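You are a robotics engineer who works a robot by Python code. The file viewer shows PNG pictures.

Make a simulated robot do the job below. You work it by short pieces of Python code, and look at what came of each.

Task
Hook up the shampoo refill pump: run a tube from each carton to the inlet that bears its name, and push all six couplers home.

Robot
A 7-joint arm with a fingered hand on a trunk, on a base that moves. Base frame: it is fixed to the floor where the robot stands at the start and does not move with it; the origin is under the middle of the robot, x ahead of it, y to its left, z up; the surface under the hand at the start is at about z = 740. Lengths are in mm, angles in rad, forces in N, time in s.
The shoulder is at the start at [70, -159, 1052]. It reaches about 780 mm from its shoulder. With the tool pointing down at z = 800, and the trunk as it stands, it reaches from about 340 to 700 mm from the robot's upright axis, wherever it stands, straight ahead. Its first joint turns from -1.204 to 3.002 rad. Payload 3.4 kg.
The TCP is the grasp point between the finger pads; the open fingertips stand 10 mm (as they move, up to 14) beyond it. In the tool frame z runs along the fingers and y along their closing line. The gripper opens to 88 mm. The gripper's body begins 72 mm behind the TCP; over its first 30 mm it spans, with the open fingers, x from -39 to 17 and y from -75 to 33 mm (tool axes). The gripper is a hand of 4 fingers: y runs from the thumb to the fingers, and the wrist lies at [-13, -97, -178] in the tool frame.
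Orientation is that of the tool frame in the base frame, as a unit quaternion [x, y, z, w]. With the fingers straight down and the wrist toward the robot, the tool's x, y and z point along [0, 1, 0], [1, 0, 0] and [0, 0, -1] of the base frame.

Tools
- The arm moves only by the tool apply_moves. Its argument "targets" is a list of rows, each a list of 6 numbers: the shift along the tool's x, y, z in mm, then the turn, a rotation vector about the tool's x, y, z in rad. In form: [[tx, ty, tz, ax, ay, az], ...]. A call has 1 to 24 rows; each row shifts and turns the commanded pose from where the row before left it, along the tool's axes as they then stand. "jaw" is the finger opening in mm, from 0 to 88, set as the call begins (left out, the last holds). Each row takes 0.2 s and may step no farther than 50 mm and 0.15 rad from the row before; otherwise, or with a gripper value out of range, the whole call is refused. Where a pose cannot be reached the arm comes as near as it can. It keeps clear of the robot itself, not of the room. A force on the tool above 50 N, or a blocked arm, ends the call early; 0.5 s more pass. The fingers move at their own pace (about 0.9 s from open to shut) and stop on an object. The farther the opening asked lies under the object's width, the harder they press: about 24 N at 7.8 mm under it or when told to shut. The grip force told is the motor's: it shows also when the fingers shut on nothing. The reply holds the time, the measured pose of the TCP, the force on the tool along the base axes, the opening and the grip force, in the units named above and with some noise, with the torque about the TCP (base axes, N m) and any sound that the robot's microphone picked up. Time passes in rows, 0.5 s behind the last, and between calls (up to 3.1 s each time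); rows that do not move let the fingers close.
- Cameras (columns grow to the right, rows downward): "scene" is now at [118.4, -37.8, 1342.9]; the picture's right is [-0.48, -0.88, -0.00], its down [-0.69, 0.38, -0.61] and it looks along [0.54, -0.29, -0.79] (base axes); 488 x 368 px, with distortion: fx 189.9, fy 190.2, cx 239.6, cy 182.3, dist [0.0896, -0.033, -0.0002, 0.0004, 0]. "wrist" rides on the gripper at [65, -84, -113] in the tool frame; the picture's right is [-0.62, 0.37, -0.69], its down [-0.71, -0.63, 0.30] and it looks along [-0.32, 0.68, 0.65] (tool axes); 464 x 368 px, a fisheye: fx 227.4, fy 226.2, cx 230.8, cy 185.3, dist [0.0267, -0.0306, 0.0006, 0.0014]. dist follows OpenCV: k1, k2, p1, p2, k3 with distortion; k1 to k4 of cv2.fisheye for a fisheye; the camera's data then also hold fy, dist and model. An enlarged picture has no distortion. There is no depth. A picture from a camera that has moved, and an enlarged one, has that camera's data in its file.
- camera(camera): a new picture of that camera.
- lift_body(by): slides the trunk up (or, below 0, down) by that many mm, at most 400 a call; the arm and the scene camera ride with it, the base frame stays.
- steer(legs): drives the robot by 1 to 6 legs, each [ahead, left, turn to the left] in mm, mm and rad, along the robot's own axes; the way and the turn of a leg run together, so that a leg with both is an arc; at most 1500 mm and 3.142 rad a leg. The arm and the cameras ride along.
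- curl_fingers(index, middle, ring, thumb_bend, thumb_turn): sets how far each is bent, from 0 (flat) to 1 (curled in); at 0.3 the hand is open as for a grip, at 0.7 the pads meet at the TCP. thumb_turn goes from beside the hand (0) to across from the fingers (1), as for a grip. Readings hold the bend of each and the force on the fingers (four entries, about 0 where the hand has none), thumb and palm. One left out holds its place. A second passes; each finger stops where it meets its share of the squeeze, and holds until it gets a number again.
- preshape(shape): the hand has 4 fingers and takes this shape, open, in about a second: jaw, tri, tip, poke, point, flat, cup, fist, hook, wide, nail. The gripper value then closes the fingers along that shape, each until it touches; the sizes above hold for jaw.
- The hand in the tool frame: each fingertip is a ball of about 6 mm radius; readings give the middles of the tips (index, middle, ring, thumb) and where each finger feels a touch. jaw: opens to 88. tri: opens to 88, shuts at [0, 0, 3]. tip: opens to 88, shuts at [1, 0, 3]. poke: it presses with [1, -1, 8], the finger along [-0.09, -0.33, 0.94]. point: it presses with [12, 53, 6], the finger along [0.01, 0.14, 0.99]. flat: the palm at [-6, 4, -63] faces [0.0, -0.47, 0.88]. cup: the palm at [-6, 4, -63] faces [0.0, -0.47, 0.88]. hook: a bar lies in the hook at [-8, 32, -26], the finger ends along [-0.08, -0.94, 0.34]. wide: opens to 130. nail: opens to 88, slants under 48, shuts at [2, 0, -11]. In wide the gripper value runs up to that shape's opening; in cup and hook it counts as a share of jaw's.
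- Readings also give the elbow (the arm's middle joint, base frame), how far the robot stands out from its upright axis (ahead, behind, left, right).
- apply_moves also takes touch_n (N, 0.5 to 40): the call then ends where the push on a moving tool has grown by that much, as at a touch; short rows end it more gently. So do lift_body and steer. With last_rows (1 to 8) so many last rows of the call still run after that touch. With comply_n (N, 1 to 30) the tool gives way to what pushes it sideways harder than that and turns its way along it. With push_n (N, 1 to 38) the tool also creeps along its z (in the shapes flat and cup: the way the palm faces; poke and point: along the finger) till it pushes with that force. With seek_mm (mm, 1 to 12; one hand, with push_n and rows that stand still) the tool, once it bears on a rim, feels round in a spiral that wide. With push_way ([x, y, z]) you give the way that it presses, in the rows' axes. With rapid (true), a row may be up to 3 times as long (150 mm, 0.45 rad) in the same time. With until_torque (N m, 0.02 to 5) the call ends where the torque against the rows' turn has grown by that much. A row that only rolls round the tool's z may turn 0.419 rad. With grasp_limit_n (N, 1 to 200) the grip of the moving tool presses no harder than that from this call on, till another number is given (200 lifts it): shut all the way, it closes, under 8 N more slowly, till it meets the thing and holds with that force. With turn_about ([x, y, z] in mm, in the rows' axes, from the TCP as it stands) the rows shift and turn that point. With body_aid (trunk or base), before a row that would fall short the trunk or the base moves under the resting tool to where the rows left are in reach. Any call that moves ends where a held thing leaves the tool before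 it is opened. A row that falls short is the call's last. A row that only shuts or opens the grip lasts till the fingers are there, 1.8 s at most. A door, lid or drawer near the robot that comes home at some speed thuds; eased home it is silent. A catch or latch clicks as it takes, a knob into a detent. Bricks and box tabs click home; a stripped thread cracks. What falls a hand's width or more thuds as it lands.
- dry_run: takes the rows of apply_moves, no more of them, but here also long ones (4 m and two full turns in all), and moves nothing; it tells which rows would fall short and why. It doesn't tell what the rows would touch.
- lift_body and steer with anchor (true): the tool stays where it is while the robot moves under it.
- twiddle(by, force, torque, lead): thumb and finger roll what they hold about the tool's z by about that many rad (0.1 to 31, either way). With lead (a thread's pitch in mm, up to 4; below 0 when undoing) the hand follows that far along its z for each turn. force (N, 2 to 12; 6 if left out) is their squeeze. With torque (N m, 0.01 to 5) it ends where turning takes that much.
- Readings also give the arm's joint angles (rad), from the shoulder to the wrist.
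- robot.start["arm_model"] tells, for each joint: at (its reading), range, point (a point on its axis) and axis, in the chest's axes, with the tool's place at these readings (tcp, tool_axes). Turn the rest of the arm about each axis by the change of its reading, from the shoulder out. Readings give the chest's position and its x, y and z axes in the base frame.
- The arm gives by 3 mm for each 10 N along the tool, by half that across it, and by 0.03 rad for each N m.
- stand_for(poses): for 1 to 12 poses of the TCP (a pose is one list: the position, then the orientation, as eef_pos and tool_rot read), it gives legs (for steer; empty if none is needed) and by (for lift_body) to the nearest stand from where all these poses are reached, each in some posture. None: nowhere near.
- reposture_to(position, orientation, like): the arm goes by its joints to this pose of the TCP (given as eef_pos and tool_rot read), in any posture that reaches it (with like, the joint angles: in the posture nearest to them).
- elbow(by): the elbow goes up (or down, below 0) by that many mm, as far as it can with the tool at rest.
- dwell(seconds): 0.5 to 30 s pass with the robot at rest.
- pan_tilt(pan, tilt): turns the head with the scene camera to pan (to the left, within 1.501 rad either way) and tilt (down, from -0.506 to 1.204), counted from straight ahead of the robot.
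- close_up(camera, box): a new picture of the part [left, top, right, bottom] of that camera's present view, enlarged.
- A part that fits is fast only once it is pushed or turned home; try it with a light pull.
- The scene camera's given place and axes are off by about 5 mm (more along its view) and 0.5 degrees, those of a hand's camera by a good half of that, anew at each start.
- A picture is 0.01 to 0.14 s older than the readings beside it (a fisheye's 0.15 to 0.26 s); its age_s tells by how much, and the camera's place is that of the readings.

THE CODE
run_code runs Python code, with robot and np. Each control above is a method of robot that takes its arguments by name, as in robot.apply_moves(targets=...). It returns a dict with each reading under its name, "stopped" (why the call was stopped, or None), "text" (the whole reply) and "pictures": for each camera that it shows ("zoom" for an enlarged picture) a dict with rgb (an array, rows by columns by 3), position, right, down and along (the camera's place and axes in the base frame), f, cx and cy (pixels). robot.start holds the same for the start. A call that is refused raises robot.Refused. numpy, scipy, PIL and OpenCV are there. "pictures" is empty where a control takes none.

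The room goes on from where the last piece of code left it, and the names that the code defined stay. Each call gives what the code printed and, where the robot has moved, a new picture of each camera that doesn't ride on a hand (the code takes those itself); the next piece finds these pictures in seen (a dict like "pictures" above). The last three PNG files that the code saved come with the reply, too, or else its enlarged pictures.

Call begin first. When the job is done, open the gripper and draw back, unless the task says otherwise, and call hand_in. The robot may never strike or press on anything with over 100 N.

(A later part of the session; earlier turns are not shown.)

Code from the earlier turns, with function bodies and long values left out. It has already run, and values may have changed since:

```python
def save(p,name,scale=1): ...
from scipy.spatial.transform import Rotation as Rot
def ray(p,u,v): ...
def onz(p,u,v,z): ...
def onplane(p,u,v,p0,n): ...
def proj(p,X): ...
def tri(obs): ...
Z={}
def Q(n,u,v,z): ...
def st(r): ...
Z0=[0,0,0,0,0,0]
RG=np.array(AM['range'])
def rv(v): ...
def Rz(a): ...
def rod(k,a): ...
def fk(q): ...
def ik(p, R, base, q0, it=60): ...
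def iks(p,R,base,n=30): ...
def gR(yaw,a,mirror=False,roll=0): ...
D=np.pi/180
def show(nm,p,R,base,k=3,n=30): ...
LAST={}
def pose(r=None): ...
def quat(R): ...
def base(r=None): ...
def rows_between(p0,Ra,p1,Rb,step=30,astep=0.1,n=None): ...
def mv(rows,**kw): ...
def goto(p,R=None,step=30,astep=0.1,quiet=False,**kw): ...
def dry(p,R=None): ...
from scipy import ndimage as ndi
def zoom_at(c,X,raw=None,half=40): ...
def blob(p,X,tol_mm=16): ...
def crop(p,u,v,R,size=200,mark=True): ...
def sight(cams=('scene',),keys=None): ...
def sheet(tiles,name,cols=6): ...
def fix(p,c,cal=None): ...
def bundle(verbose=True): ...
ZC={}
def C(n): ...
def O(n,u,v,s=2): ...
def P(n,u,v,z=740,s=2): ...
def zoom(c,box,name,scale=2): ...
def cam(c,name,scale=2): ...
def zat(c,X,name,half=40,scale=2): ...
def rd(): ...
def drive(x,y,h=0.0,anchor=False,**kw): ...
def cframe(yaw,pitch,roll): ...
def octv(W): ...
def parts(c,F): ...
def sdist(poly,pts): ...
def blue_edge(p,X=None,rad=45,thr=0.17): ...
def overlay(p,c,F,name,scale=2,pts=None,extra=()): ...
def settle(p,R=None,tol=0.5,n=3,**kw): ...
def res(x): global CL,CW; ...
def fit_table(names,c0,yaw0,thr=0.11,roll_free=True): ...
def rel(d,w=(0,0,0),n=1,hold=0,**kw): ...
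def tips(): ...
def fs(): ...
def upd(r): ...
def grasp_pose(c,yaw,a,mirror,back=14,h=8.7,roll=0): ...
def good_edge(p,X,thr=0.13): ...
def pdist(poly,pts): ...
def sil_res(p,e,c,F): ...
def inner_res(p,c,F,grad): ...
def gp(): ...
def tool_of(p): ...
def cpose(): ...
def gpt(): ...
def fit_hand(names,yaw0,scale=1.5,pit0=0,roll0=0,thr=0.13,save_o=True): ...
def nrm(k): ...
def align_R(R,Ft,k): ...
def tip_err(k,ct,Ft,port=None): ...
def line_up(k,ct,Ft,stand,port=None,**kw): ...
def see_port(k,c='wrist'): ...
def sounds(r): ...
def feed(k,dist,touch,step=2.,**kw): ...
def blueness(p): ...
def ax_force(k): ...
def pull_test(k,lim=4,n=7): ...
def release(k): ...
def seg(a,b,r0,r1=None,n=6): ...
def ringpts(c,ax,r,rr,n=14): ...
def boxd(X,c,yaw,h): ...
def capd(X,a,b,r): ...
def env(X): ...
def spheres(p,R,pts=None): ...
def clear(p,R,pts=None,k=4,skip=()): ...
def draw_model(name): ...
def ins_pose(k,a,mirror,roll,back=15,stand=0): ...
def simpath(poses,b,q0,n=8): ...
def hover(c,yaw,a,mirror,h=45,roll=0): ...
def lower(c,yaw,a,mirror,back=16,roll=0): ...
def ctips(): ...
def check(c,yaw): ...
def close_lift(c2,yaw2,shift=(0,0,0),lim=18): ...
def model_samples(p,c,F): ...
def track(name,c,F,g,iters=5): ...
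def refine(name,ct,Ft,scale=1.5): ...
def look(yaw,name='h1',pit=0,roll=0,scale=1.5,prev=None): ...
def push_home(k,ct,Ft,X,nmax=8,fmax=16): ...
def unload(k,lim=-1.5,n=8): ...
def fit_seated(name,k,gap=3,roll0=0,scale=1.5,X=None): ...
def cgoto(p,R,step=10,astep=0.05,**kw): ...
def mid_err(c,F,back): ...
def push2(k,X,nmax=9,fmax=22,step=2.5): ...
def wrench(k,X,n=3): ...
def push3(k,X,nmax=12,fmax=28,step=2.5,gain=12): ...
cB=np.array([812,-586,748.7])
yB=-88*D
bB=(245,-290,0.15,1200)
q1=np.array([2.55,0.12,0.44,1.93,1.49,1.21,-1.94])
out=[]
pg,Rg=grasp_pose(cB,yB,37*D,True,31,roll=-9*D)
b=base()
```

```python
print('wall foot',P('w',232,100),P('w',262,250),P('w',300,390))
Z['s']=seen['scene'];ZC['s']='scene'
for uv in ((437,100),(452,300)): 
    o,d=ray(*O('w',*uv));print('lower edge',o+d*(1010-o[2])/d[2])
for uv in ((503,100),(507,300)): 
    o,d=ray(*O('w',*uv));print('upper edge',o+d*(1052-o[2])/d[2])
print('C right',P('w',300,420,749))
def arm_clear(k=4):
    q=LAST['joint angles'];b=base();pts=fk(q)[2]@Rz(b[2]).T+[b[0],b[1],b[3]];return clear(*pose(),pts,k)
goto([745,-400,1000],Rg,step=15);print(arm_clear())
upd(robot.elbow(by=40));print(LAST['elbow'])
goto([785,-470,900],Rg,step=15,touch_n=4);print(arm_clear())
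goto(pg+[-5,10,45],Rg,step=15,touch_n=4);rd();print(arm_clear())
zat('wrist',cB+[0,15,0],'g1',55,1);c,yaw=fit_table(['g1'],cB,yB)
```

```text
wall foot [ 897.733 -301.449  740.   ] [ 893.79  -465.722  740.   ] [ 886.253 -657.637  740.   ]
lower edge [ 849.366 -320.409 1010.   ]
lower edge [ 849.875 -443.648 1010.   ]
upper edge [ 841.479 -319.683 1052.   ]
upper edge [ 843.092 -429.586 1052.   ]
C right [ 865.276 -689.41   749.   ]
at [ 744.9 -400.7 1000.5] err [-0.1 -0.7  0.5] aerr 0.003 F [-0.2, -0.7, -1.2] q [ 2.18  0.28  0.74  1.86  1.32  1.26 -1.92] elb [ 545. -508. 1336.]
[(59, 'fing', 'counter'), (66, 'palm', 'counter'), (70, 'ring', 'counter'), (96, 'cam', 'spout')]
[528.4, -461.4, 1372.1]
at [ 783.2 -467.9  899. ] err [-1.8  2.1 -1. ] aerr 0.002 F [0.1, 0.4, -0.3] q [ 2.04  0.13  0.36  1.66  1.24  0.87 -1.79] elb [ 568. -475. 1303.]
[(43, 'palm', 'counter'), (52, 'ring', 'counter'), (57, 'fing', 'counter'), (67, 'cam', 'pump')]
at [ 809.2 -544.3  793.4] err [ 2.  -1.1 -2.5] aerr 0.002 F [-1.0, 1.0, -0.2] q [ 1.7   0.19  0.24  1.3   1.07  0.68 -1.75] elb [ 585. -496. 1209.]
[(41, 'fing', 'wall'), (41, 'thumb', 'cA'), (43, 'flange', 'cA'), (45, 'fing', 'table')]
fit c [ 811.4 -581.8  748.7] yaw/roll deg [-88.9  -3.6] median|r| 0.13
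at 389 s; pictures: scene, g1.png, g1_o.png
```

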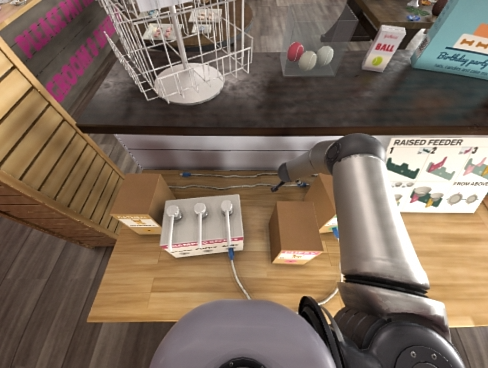

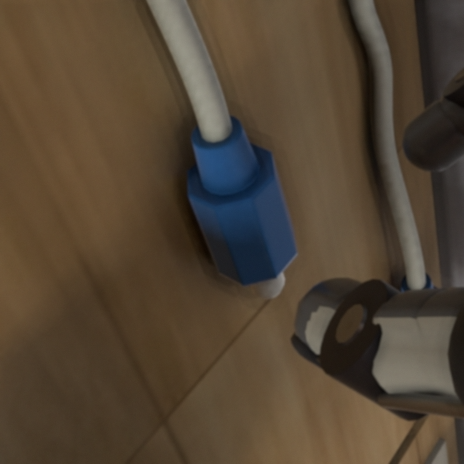

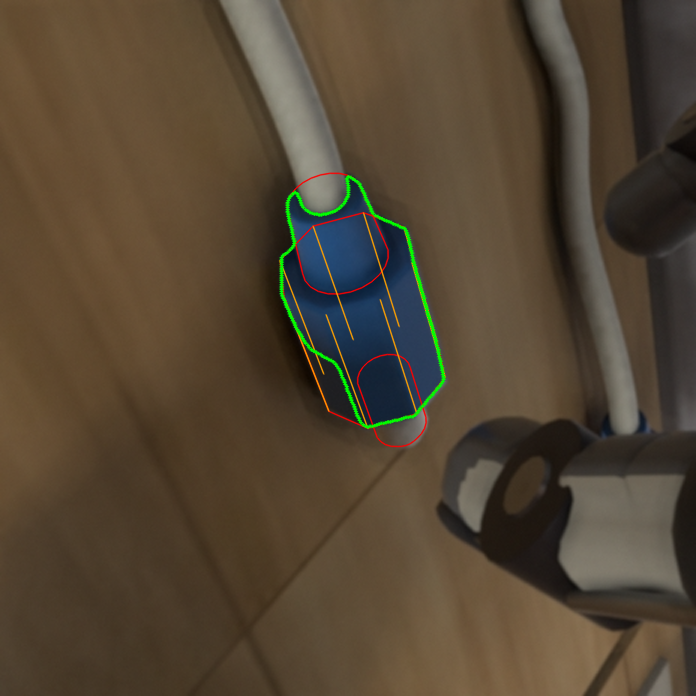

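```python
pg,Rg=grasp_pose(c,yaw,37*D,True,17,roll=-6*D);print(clear(pg,Rg,ik(pg,Rg,base(),LAST['joint angles'])[2],6))
mv([Z0]*2,jaw=32)
c2,yaw2=lower(c,yaw,37*D,True,back=17,roll=-6*D);print(arm_clear(6))
```

```text
[(4, 'fing', 'table'), (18, 'thumb', 'table'), (26, 'flange', 'cA'), (26, 'fore', 'cP'), (33, 'ring', 'table'), (35, 'thumb', 'cA')]
stopped in row 5: the force on the tool changed by as much as was asked; the commanded pose now lies on the row's line, as far along as the tool got
tcp [811.8, -562.3, 751.4] F [-0.4, -0.02, 1.31] open 30.9 grip 0.1 ff [1.6, 0.1, 0.1, 0.0, 0.0, 0.0] tips [[-0.8, 21.5, 3.7], [-7.3, -3.5, -39.3], [-20.6, -5.6, -47.3], [0.0, -22.6, 3.8]] touch [[2.4, 23.9, 9.7], None, None, None]
fit c [ 819.1 -581.7  748.7] yaw/roll deg [-77.4  46.9] median|r| 0.88
[[-12.8  18.5  -1.2]
 [-37.1   2.   39.4]
 [-21.9 -24.5   2.7]]
[(4, 'fing', 'table'), (18, 'thumb', 'table'), (26, 'flange', 'cA'), (28, 'fore', 'cP'), (34, 'ring', 'table'), (35, 'thumb', 'cA')]
at 394 s; pictures: scene, g2.png, g2_o.png
```

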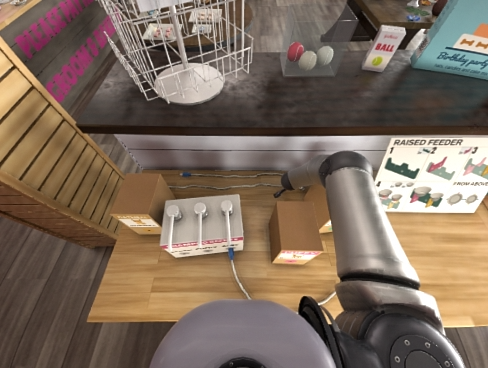

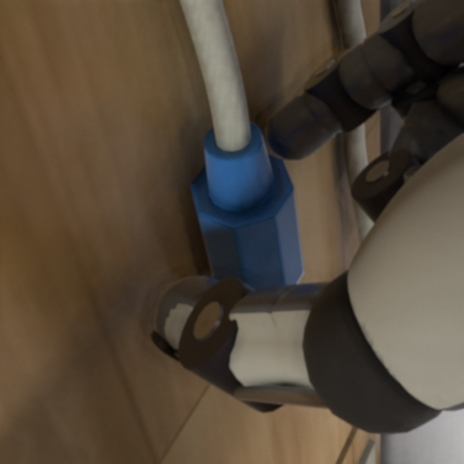

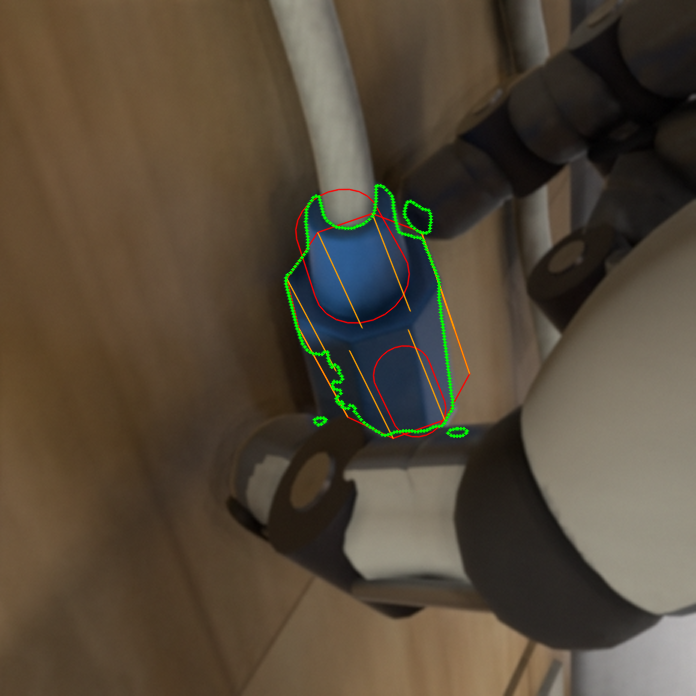

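```python
F0=cframe(yaw,0,0);print(((ctips()-c)@F0)[[0,3]].round(1))
mv([Z0]*6,jaw=0,grasp_limit_n=17);rd();fs();print(((ctips()-c)@F0)[[0,3]].round(1))
r=rel([-3,5,20],n=4,touch_n=4);print(r['stopped']);upd(robot.dwell(seconds=2));fs()
zat('wrist',gp(),'g2',60,1.5)
```

```text
[[-16.1  23.2  -1.2]
 [-16.4 -20.8   2.7]]
tcp [811.1, -563.7, 752.5] F [-0.08, -0.26, 0.08] open 9.6 grip 16.3 ff [16.8, 0.0, 0.0, 0.1, 16.8, 0.1] tips [[0.9, 10.5, 3.4], [-7.5, -2.3, -48.9], [-20.5, -3.9, -54.6], [0.6, -12.9, 1.3]] touch [[1.6, 7.0, 4.5], None, None, [-0.4, -10.6, 1.8]]
[[-17.5   9.5  -1.1]
 [-18.4 -13.5   3.2]]
None
tcp [808.1, -558.1, 772.0] F [-0.13, -0.01, -0.08] open 9.6 grip 17.3 ff [16.9, 0.0, 0.0, 0.0, 16.8, 0.0] tips [[0.7, 9.8, 4.3], [-7.5, -2.3, -48.9], [-20.5, -3.9, -54.6], [0.6, -12.9, 1.3]] touch [[0.9, 6.5, 3.9], None, None, [-0.8, -10.4, 2.1]]
at 400 s; pictures: scene, g2.png
```

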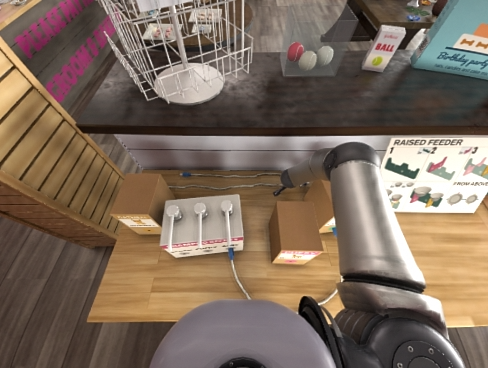

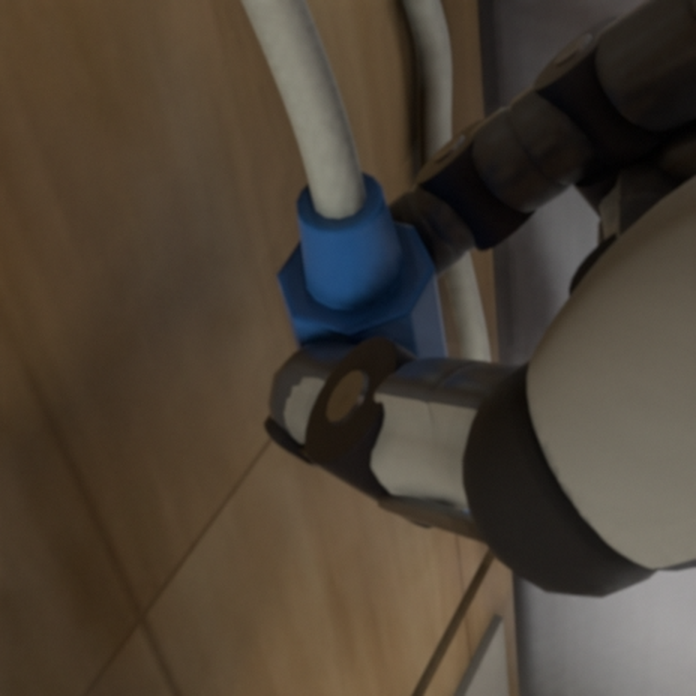

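```python
def hold_ok(): return LAST['grasp_force']>5 and 6<LAST['opening']<16 and LAST['finger forces'][4]>3
way=[([795,-525,850],gR(yB,40*D,True,-6*D)),([775,-470,950],gR(yB,48*D,True,0)),([770,-430,1100],gR(yB,55*D,True,8*D))]
simpath(way,base(),LAST['joint angles'],n=4)
for p,R in way:
    r=goto(p,R,step=12,astep=0.05,touch_n=5);print(arm_clear(2),LAST['opening'],LAST['grasp_force'])
    if r['stopped'] or not hold_ok(): break
rd();cam('wrist','w',1.5);zoom('scene',[100,90,380,300],'s',2)
```

```text
e0.000 m0.56 q6min0.72 [ 1.89  0.16  0.24  1.57  1.01  0.82 -1.63] elb [ 583. -487. 1260.] wr [ 710. -423. 1004.] (36, 'thumb', 'cA')
  e0.000 m0.42 q6min0.89 [ 2.15  0.02  0.33  1.82  1.13  1.07 -1.6 ] elb [ 559. -445. 1331.] wr [ 674. -350. 1078.] (42, 'palm', 'counter')
  e0.000 m0.36 q6min1.11 [ 2.51 -0.04  0.48  1.92  1.35  1.23 -1.78] elb [ 497. -425. 1410.] wr [ 654. -296. 1198.] (36, 'fing', 'counter')
at [ 797.5 -523.4  851.7] err [2.5 1.6 1.7] aerr 0.008 F [0.7, -0.5, -0.3] q [ 1.89  0.15  0.24  1.55  1.04  0.8  -1.65] elb [ 580. -486. 1260.]
[(46, 'thumb', 'cA'), (54, 'fing', 'wall')] 9.5 17.1
at [ 773.5 -470.8  949. ] err [-1.5 -0.8 -1. ] aerr 0.008 F [-1.0, -0.4, 0.5] q [ 2.14  0.01  0.33  1.81  1.14  1.07 -1.6 ] elb [ 558. -443. 1330.]
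[(46, 'fing', 'counter'), (48, 'palm', 'counter')] 8.9 17.2
at [ 769.2 -428.9 1099.4] err [-0.8  1.1 -0.6] aerr 0.005 F [-0.8, -0.1, -0.2] q [ 2.5  -0.04  0.48  1.91  1.35  1.23 -1.79] elb [ 495. -424. 1409.]
[(67, 'fing', 'counter'), (96, 'ring', 'counter')] 8.9 16.9
at 417 s; pictures: scene, w.png, s.png
```

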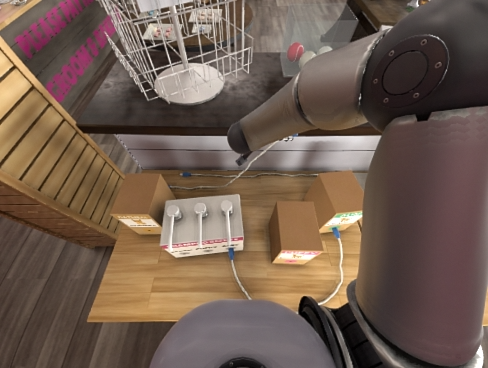

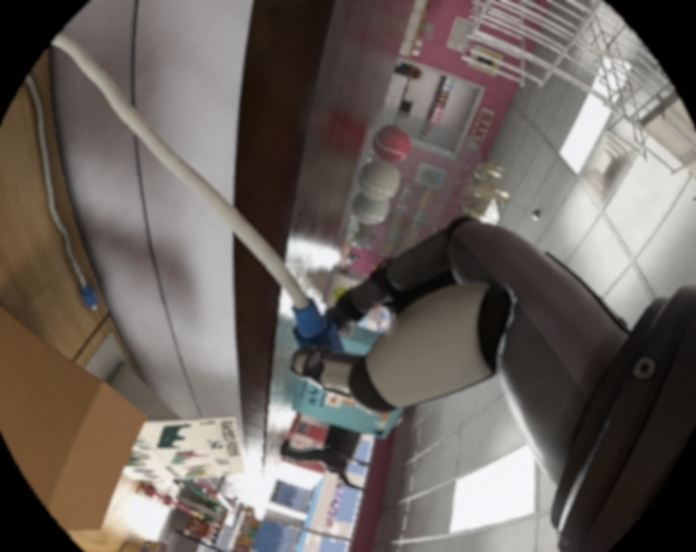

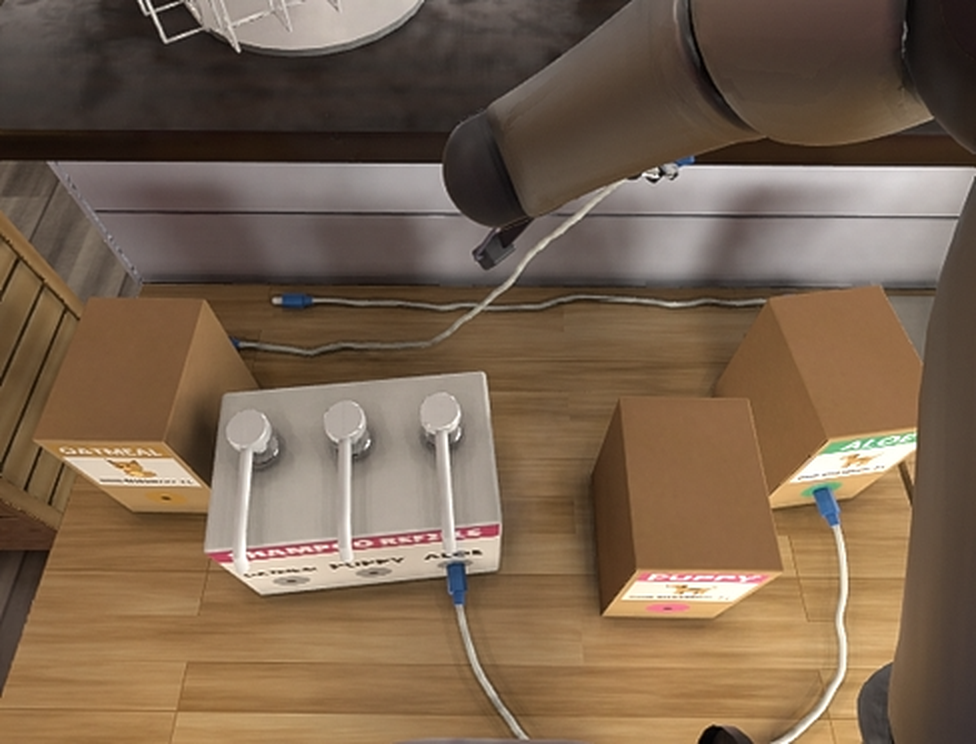

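```python
way=[([775,-440,1280],gR(yB,70*D,True,18*D)),([775,-440,1430],gR(-92*D,78*D,True,28*D))]
simpath(way,base(),LAST['joint angles'],n=4)
for p,R in way:
    dry(p,R)
    r=goto(p,R,step=12,astep=0.05,touch_n=5);print(arm_clear(2),LAST['opening'],LAST['grasp_force'])
    if r['stopped'] or not hold_ok(): break
rd();cam('wrist','w',1.5);zoom('scene',[100,30,400,260],'s',2)
```

```text
e0.000 m0.18 q6min1.27 [ 2.79 -0.07  0.49  1.8   1.4   1.36 -2.12] elb [ 430. -415. 1453.] wr [ 655. -281. 1319.] (101, 'fing', 'counter')
  e0.000 m0.11 q6min1.39 [ 2.86 -0.14  0.45  1.46  1.4   1.44 -2.41] elb [ 412. -397. 1458.] wr [ 672. -265. 1428.] (237, 'cam', 'counter')
every row is in reach
fingertips at the last pose, as now bent (base frame): [[785.0, -444.0, 1280.0], [763.0, -398.0, 1301.0], [756.0, -397.0, 1315.0], [762.0, -443.0, 1273.0]]
at [ 774.8 -439.  1279.5] err [-0.2  1.  -0.5] aerr 0.010 F [-0.3, 0.5, -0.6] q [ 2.79 -0.07  0.5   1.8   1.4   1.36 -2.11] elb [ 429. -416. 1452.]
[(219, 'cam', 'counter'), (228, 'fing', 'counter')] 8.9 16.8
every row is in reach
fingertips at the last pose, as now bent (base frame): [[784.0, -446.0, 1433.0], [766.0, -395.0, 1444.0], [757.0, -391.0, 1457.0], [762.0, -443.0, 1423.0]]
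at [ 773.6 -441.4 1430.5] err [-1.4 -1.4  0.5] aerr 0.007 F [0.7, 0.1, -1.5] q [ 2.83 -0.1   0.5   1.45  1.35  1.5  -2.42] elb [ 417. -405. 1460.]
[(259, 'upper', 'cP'), (261, 'fore', 'rack')] 8.9 17.0
at 433 s; pictures: scene, w.png, s.png
```

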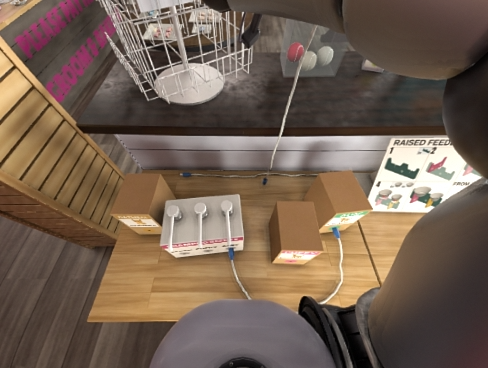

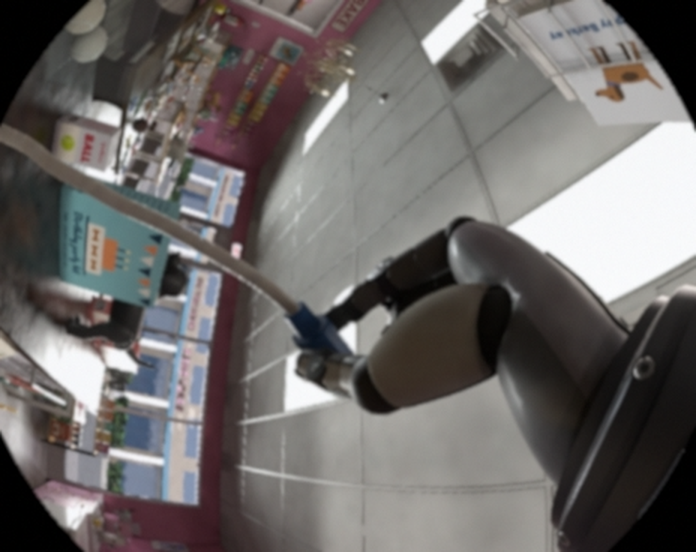

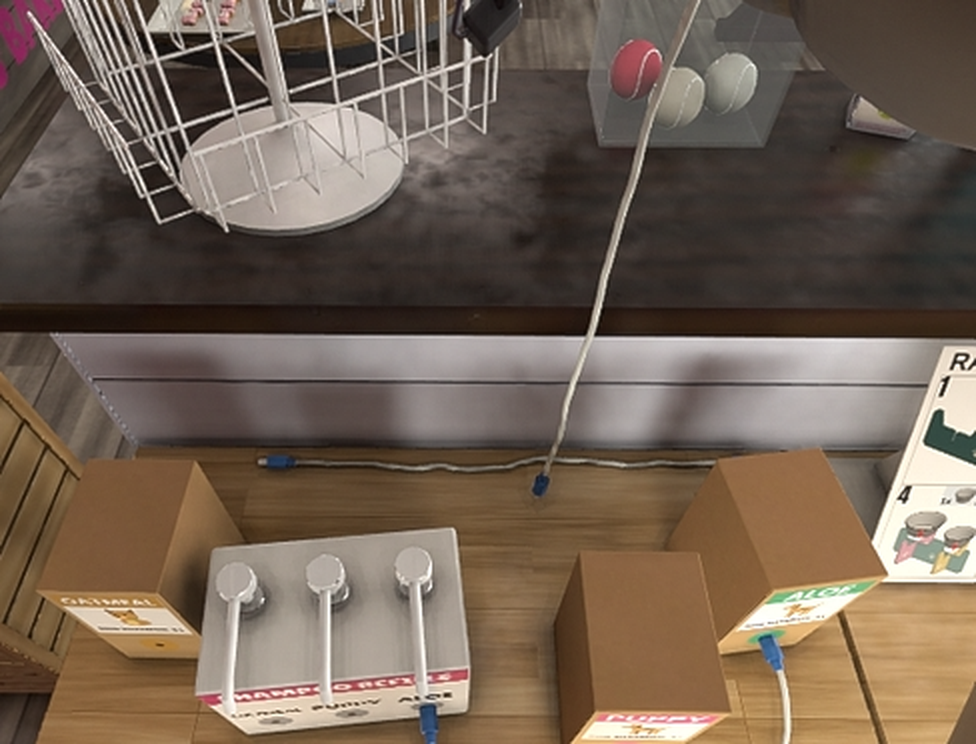

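```python
print([P('s',540,486,z).round() for z in (750,770,790)])
p=pose()[0]+[-10,45,60];dry(p)
r=goto(p,step=8,touch_n=5);upd(robot.dwell(seconds=3));print(LAST['opening'],LAST['grasp_force'])
zoom('scene',[200,130,330,260],'s',2)
```

```text
[array([ 828., -399.,  750.]), array([ 815., -396.,  770.]), array([ 802., -393.,  790.])]
every row is in reach
fingertips at the last pose, as now bent (base frame): [[774.0, -401.0, 1492.0], [755.0, -350.0, 1504.0], [747.0, -347.0, 1516.0], [753.0, -398.0, 1481.0]]
at [ 763.1 -394.1 1489.7] err [-0.3  2.5 -0.6] aerr 0.000 F [0.6, -0.5, 0.2] q [ 2.8  -0.17  0.61  1.17  1.36  1.56 -2.66] elb [ 422. -387. 1452.]
9.0 17.0
at 443 s; pictures: scene, s.png
```

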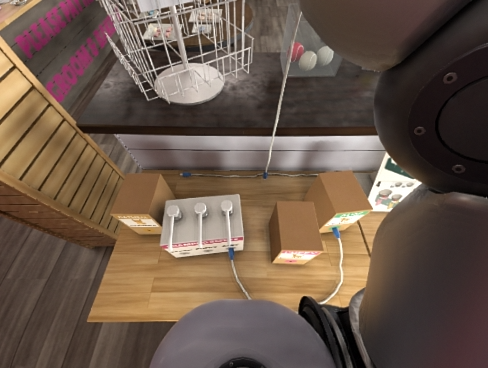

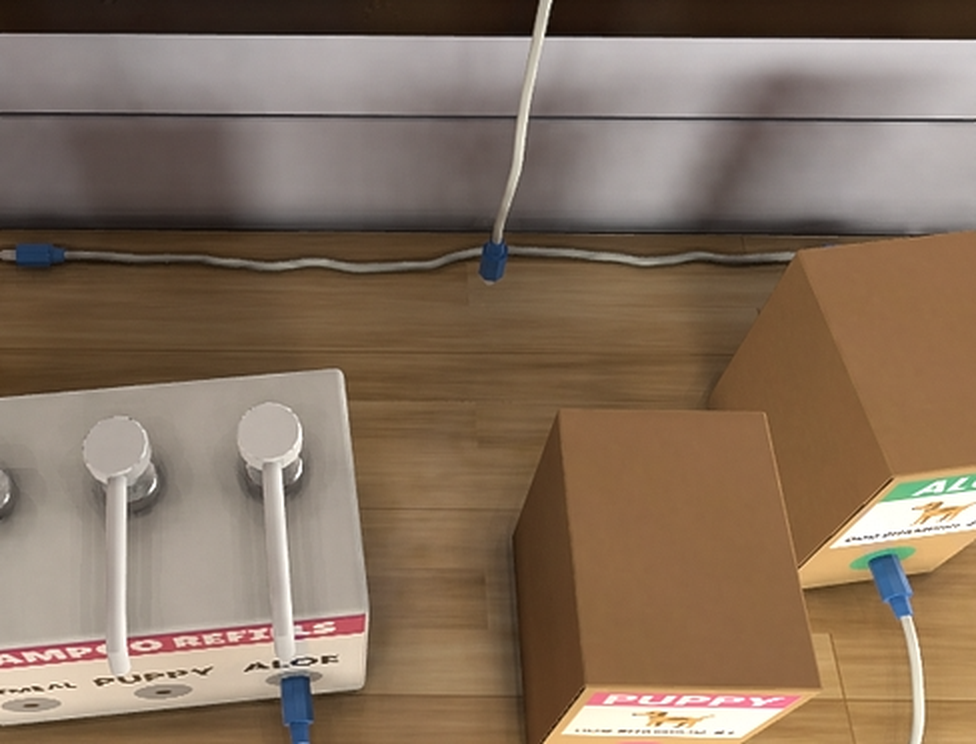

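```python
def hang(X,z):
    p=fix(zoom_at('scene',np.array(X,float),half=45),'scene');b=blueness(p)>0.3;lab,n=ndi.label(b);out=[]
    for i in range(1,n+1):
        yy,xx=np.nonzero(lab==i)
        if len(yy)>40: out.append((onz(p,xx.mean(),yy.mean(),z).round().tolist(),len(yy)))
    return out
for i in range(5):
    print(hang([790,-380,840],838));upd(robot.dwell(seconds=0.5))
```

```text
[([807.0, -394.0, 838.0], 156)]
[([807.0, -394.0, 838.0], 154)]
[([807.0, -394.0, 838.0], 154)]
[([807.0, -395.0, 838.0], 150)]
[([807.0, -396.0, 838.0], 148)]
at 449 s; pictures: scene, 826_zoom.png, 829_zoom.png, 832_zoom.png
```

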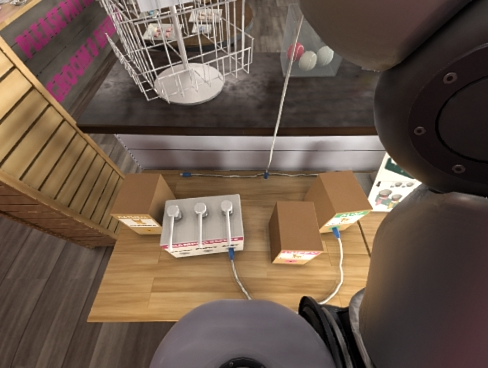

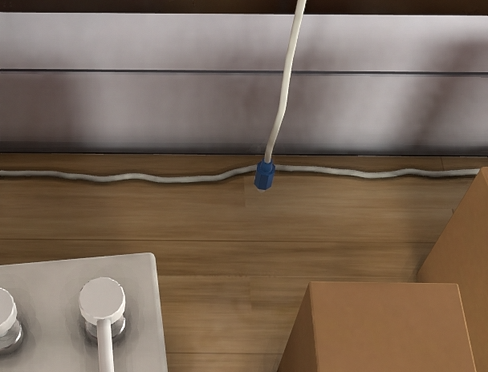

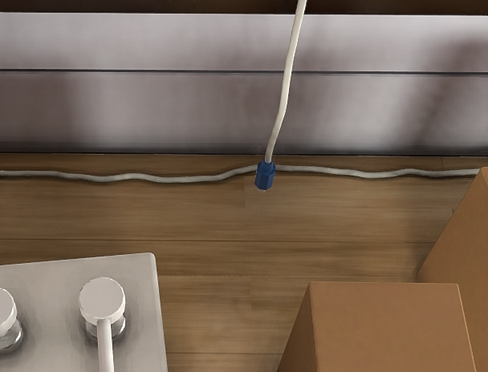

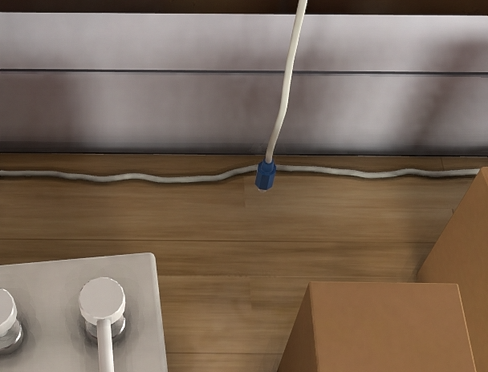

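```python
r=upd(robot.steer(legs=[[0,45,0]],touch_n=5));print(r['stopped']);upd(robot.dwell(seconds=2));print(hang([800,-350,840],838))
r=upd(robot.steer(legs=[[-390,0,0]],touch_n=5));print(r['stopped']);sounds(r);upd(robot.dwell(seconds=2));print(base(),LAST['eef_pos'],LAST['opening'],LAST['grasp_force'])
print(hang([410,-350,840],838))
zoom('scene',[130,90,360,270],'s',2)
```

```text
None
[([798.0, -361.0, 838.0], 332)]
None
(-148.7, -243.1, -0.0014999988750015187, 1201.2) [374.7, -348.2, 1489.9] 9.0 17.5
[([547.0, -608.0, 838.0], 253), ([470.0, -256.0, 838.0], 306), ([427.0, -353.0, 838.0], 324)]
at 467 s; pictures: scene, s.png
```

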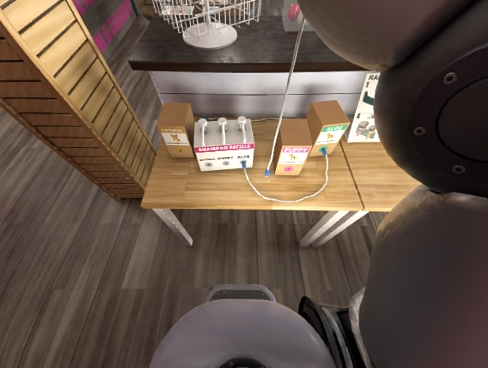

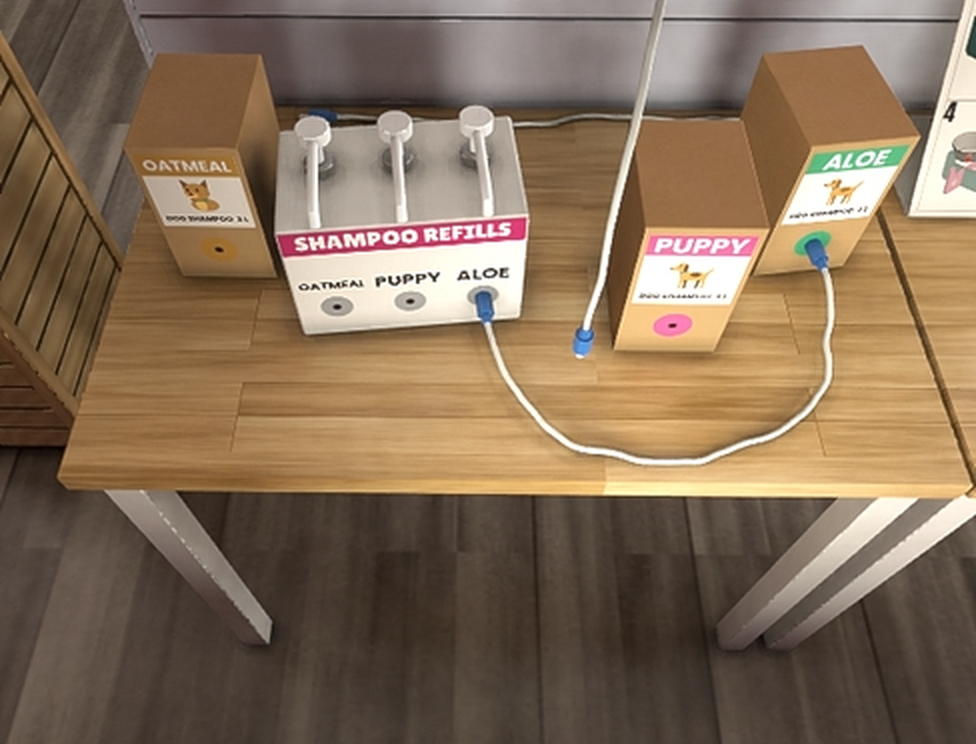

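```python
r=upd(robot.steer(legs=[[-15,460,0]],touch_n=5));print(r['stopped']);sounds(r);upd(robot.dwell(seconds=3));print(base(),LAST['eef_pos'],LAST['opening'],LAST['grasp_force'])
print(hang([410,110,840],838))
goto(pose()[0]+[0,0,-60],step=8);upd(robot.dwell(seconds=1));print(hang([410,110,780],778))
zoom('scene',[180,90,410,270],'s',2)
```

```text
None
(-164.2, 219.5, 0.008699780508967879, 1201.4) [361.6, 119.3, 1490.0] 8.8 17.0
[([392.0, 103.0, 838.0], 328)]
at [ 362.8  119.7 1429. ] err [ 1.2  0.4 -1. ] aerr 0.002 F [0.0, -0.5, -1.4] q [ 2.79 -0.16  0.6   1.37  1.36  1.6  -2.46] elb [  20.  123. 1450.]
[([401.0, 111.0, 778.0], 215)]
at 486 s; pictures: scene, s.png
```

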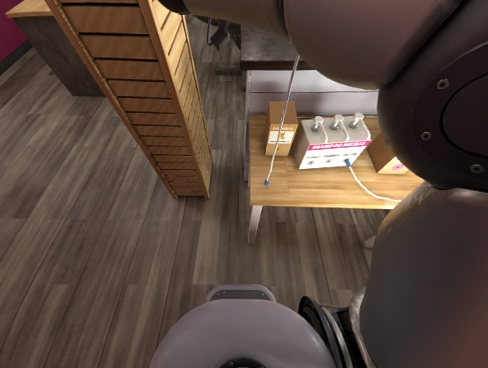

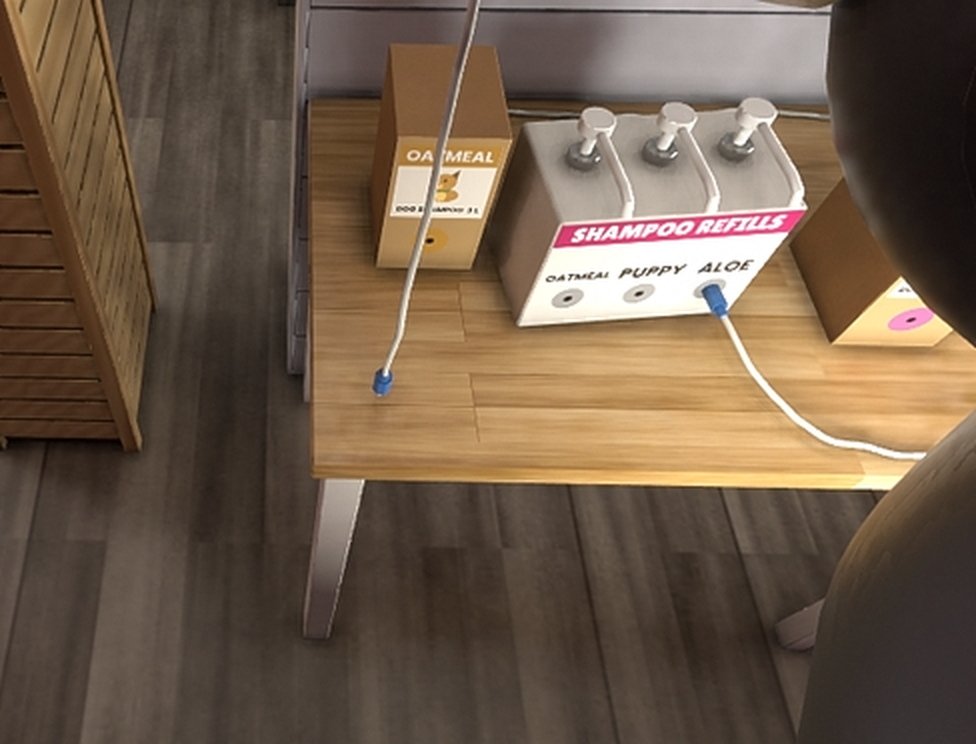

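```python
from scipy.spatial.transform import Slerp
def slerp(Ra,Rb,t): return Ra@rv(Rot.from_matrix(Ra.T@Rb).as_rotvec()*t)
Rhi=pose()[1];Rlo=gR(-90*D,45*D,True,0)
goto(pose()[0]+[0,-10,-18],step=5)
goto(pose()[0]+[3,-60,-25],step=8)
for i in range(4):
    r=upd(robot.steer(legs=[[4,-55,0]],touch_n=5));rd()
    p=pose()[0];goto([p[0],p[1],p[2]-55],slerp(Rhi,Rlo,(i+1)/9),step=10,quiet=True)
print(LAST['eef_pos'],LAST['opening'],LAST['grasp_force'],base())
zoom('scene',[130,90,360,270],'s',2)
```

```text
at [ 359.6  109.9 1411.1] err [-3.4  0.2 -0.1] aerr 0.004 F [-0.2, -0.4, -0.9] q [ 2.8  -0.13  0.59  1.46  1.35  1.6  -2.38] elb [  20.  117. 1453.]
at [ 366.6   49.1 1387.8] err [ 4.  -0.8  1.7] aerr 0.003 F [0.3, 0.7, -0.9] q [ 2.83 -0.02  0.5   1.64  1.26  1.54 -2.27] elb [  16.   84. 1458.]
[384.7, -166.9, 1167.7] 8.5 17.0 (-147.6, -0.4, 0.012100619475382596, 1200.6)
at 510 s; pictures: scene, s.png
```

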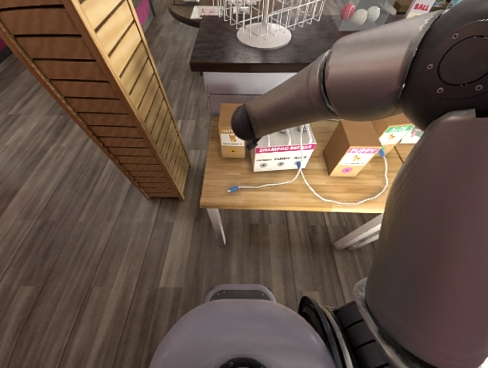

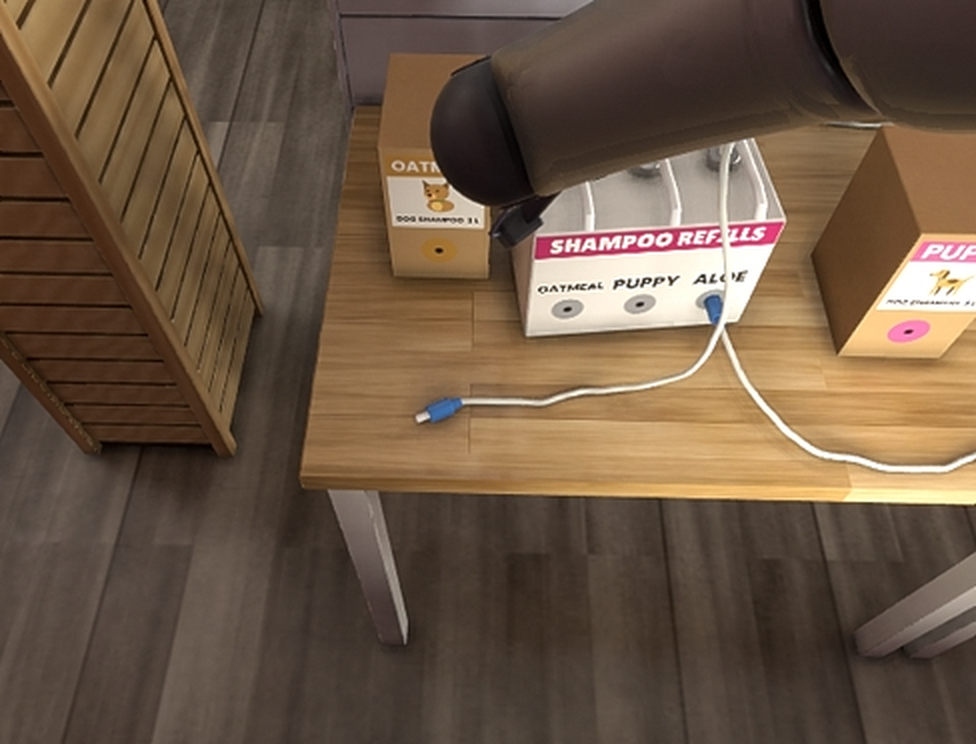

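```python
r=upd(robot.steer(legs=[[0,-110,0]],touch_n=5));rd()
for i in range(4,9):
    r=upd(robot.steer(legs=[[0,-45,0]],touch_n=5));rd()
    p=pose()[0];goto([390,p[1],p[2]-55],slerp(Rhi,Rlo,(i+1)/9),step=10,quiet=True)
print(LAST['eef_pos'],LAST['opening'],LAST['grasp_force'],base(),LAST['joint angles'],LAST['elbow'])
upd(robot.elbow(by=-120))
zoom('scene',[110,90,350,270],'s',2);cam('wrist','w',1.5)
```

```text
[390.7, -504.7, 893.2] 9.0 16.5 (-144.6, -335.7, 0.009199740450514167, 1200.7) [1.953, 0.063, 0.386, 1.7, 1.065, 1.127, -1.546] [194.6, -495.3, 1282.2]
at 537 s; pictures: scene, s.png, w.png
```

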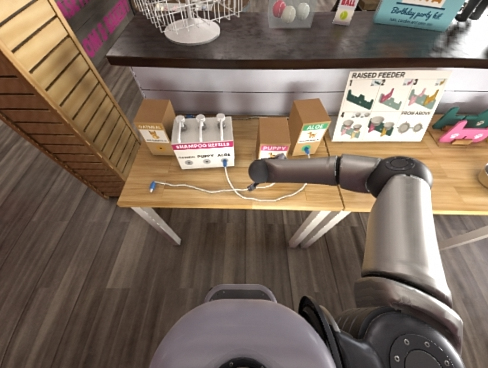

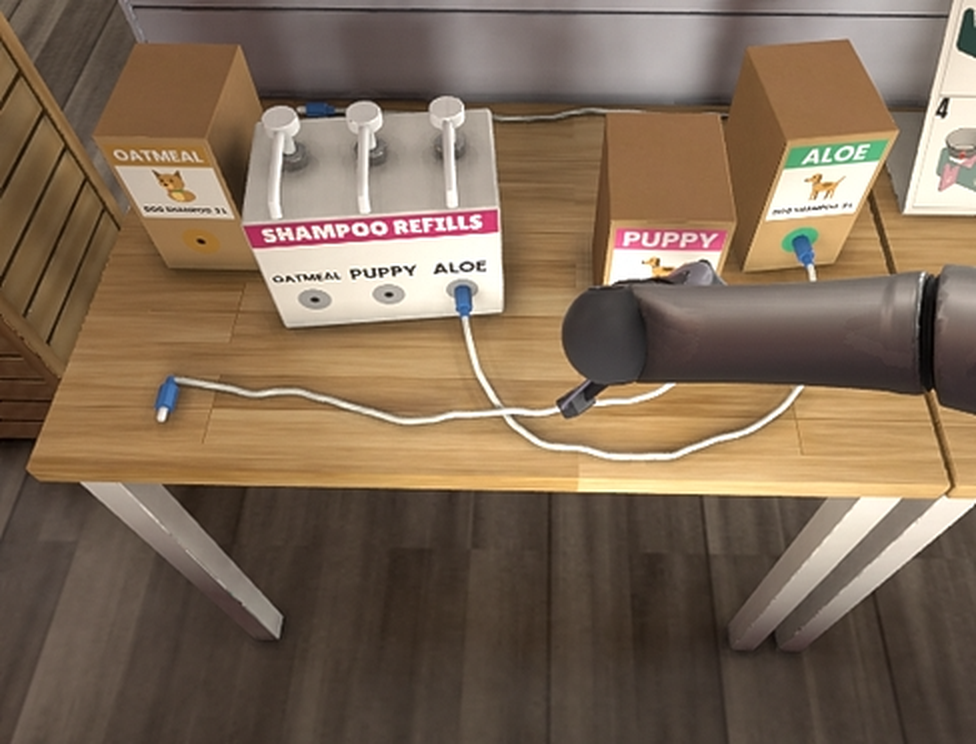

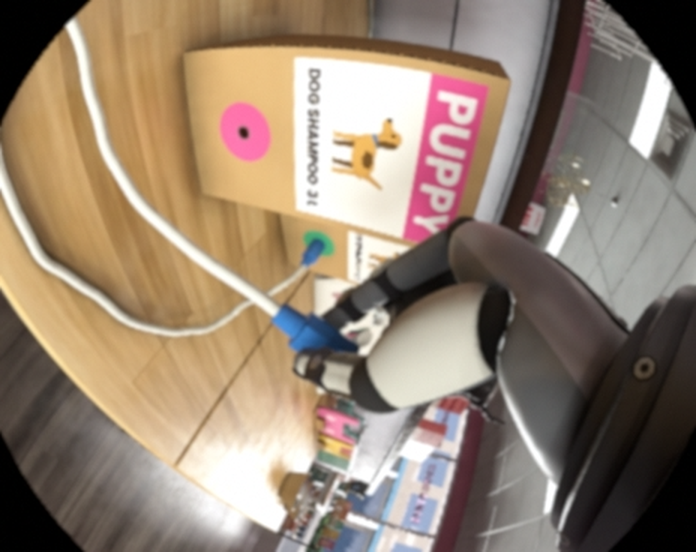

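```python
print(P('s',166,400,749));zat('scene',P('s',175,395,749),'s1',18,2);upd(robot.dwell(seconds=3));zat('scene',P('s',175,395,749),'s2',18,2)
```

```text
[401.991  55.935 749.   ]
at 540 s; pictures: scene, s1.png, s2.png
```

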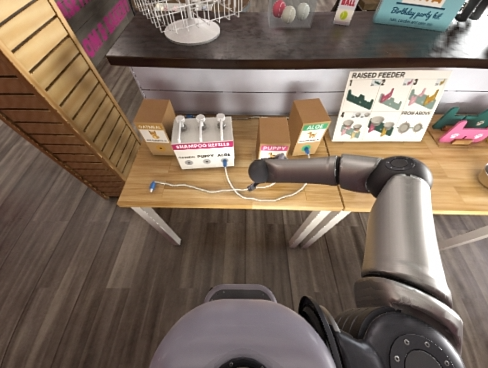

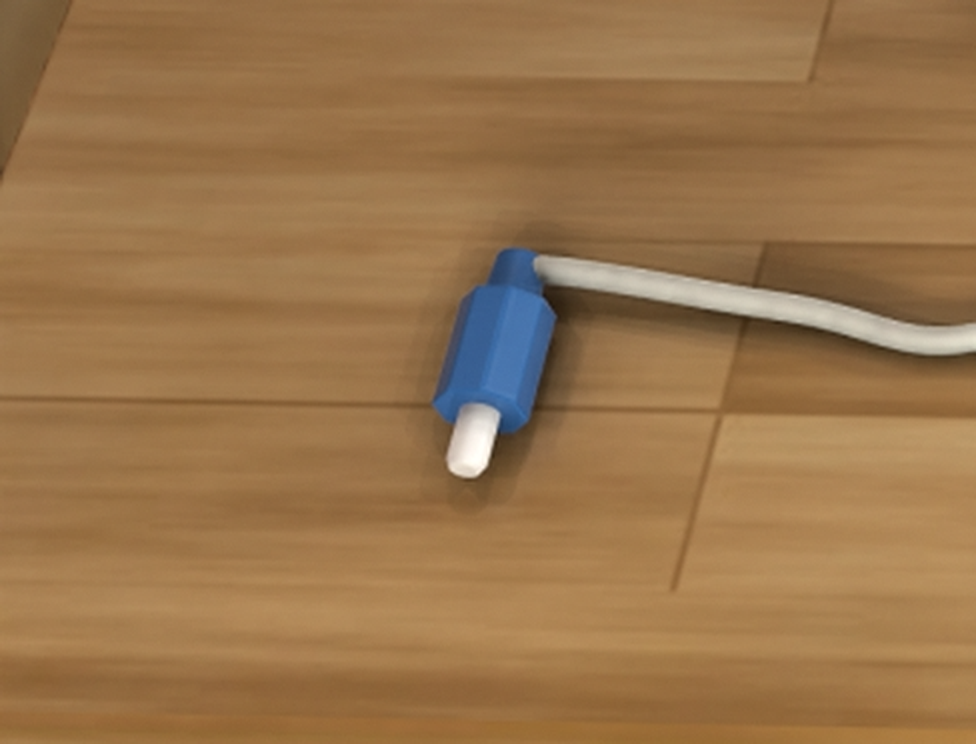

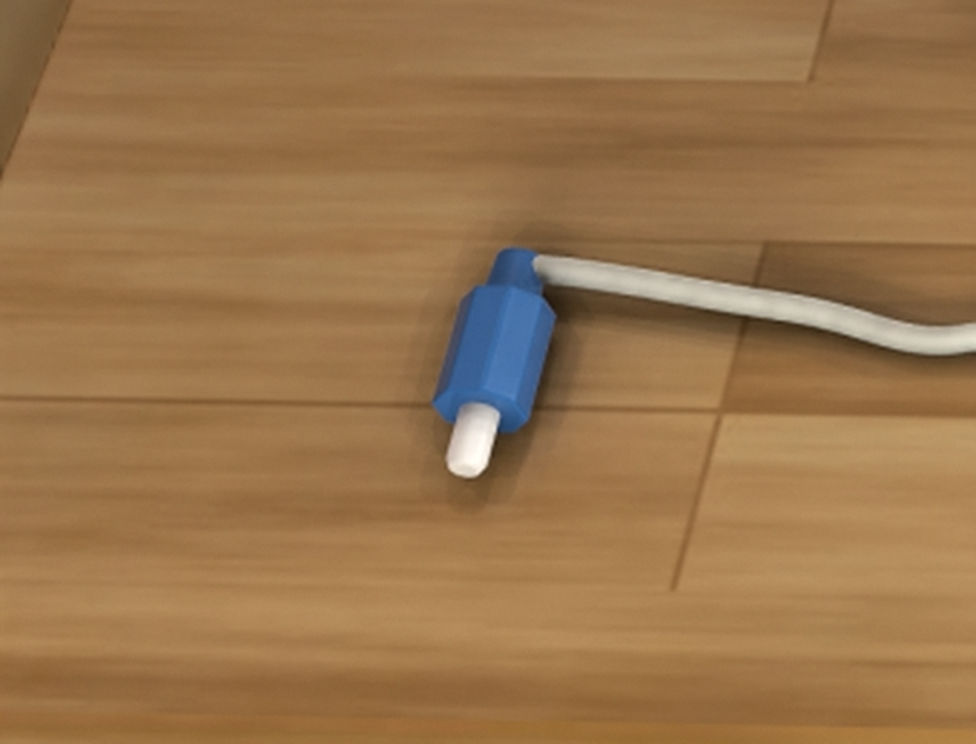

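```python
drive(-30,-420,anchor=True)
goto([405,-545,800],gR(-85*D,15*D,True),step=12,astep=0.06,touch_n=5);print(arm_clear(3))
ct,Ft=look(-85*D,pit=0.2)
cam('wrist','w',1.5)
```

```text
base [ -36.4 -420.     0.  1184.7] tcp [383.3, -503.6, 893.1]
at [ 404.2 -546.2  799. ] err [-0.8 -1.2 -1. ] aerr 0.003 F [0.7, 0.4, -0.3] q [ 1.43  0.78  0.98  2.04  0.37  1.22 -1.56] elb [ 242. -756. 1138.]
[(38, 'fing', 'cP'), (49, 'palm', 'cP'), (58, 'fing', 'table')]
tcp [404.3, -546.2, 799.1] F [-0.25, -0.15, -0.11] open 9.2 grip 17.0 ff [16.6, 0.1, 0.0, 0.0, 16.7, 0.0] tips [[2.0, 9.9, 4.1], [-7.5, -2.3, -48.9], [-20.5, -3.9, -54.6], [3.2, -14.2, 1.8]] touch [[1.6, 6.6, 3.8], None, None, [3.2, -10.1, 3.9]]
face [ 401.6 -555.3  806.1] tip [ 400.6 -566.6  814.9] yaw/pitch/roll [-94.7  37.8  -4.6] grip in coupler [-15.   -0.1  -0.7] med 0.05 n 156
refined tip [ 403.4 -568.4  812. ] yaw/pitch/roll [-87.9  30.5  -7.3] grip [-14.7  -0.   -1. ] score 49 of 76
in tool [-11.3  -2.6  -1.9] [-0.962 -0.044 -0.268] a_eff -15.5
at 550 s; pictures: scene, h1_o.png, w.png
```

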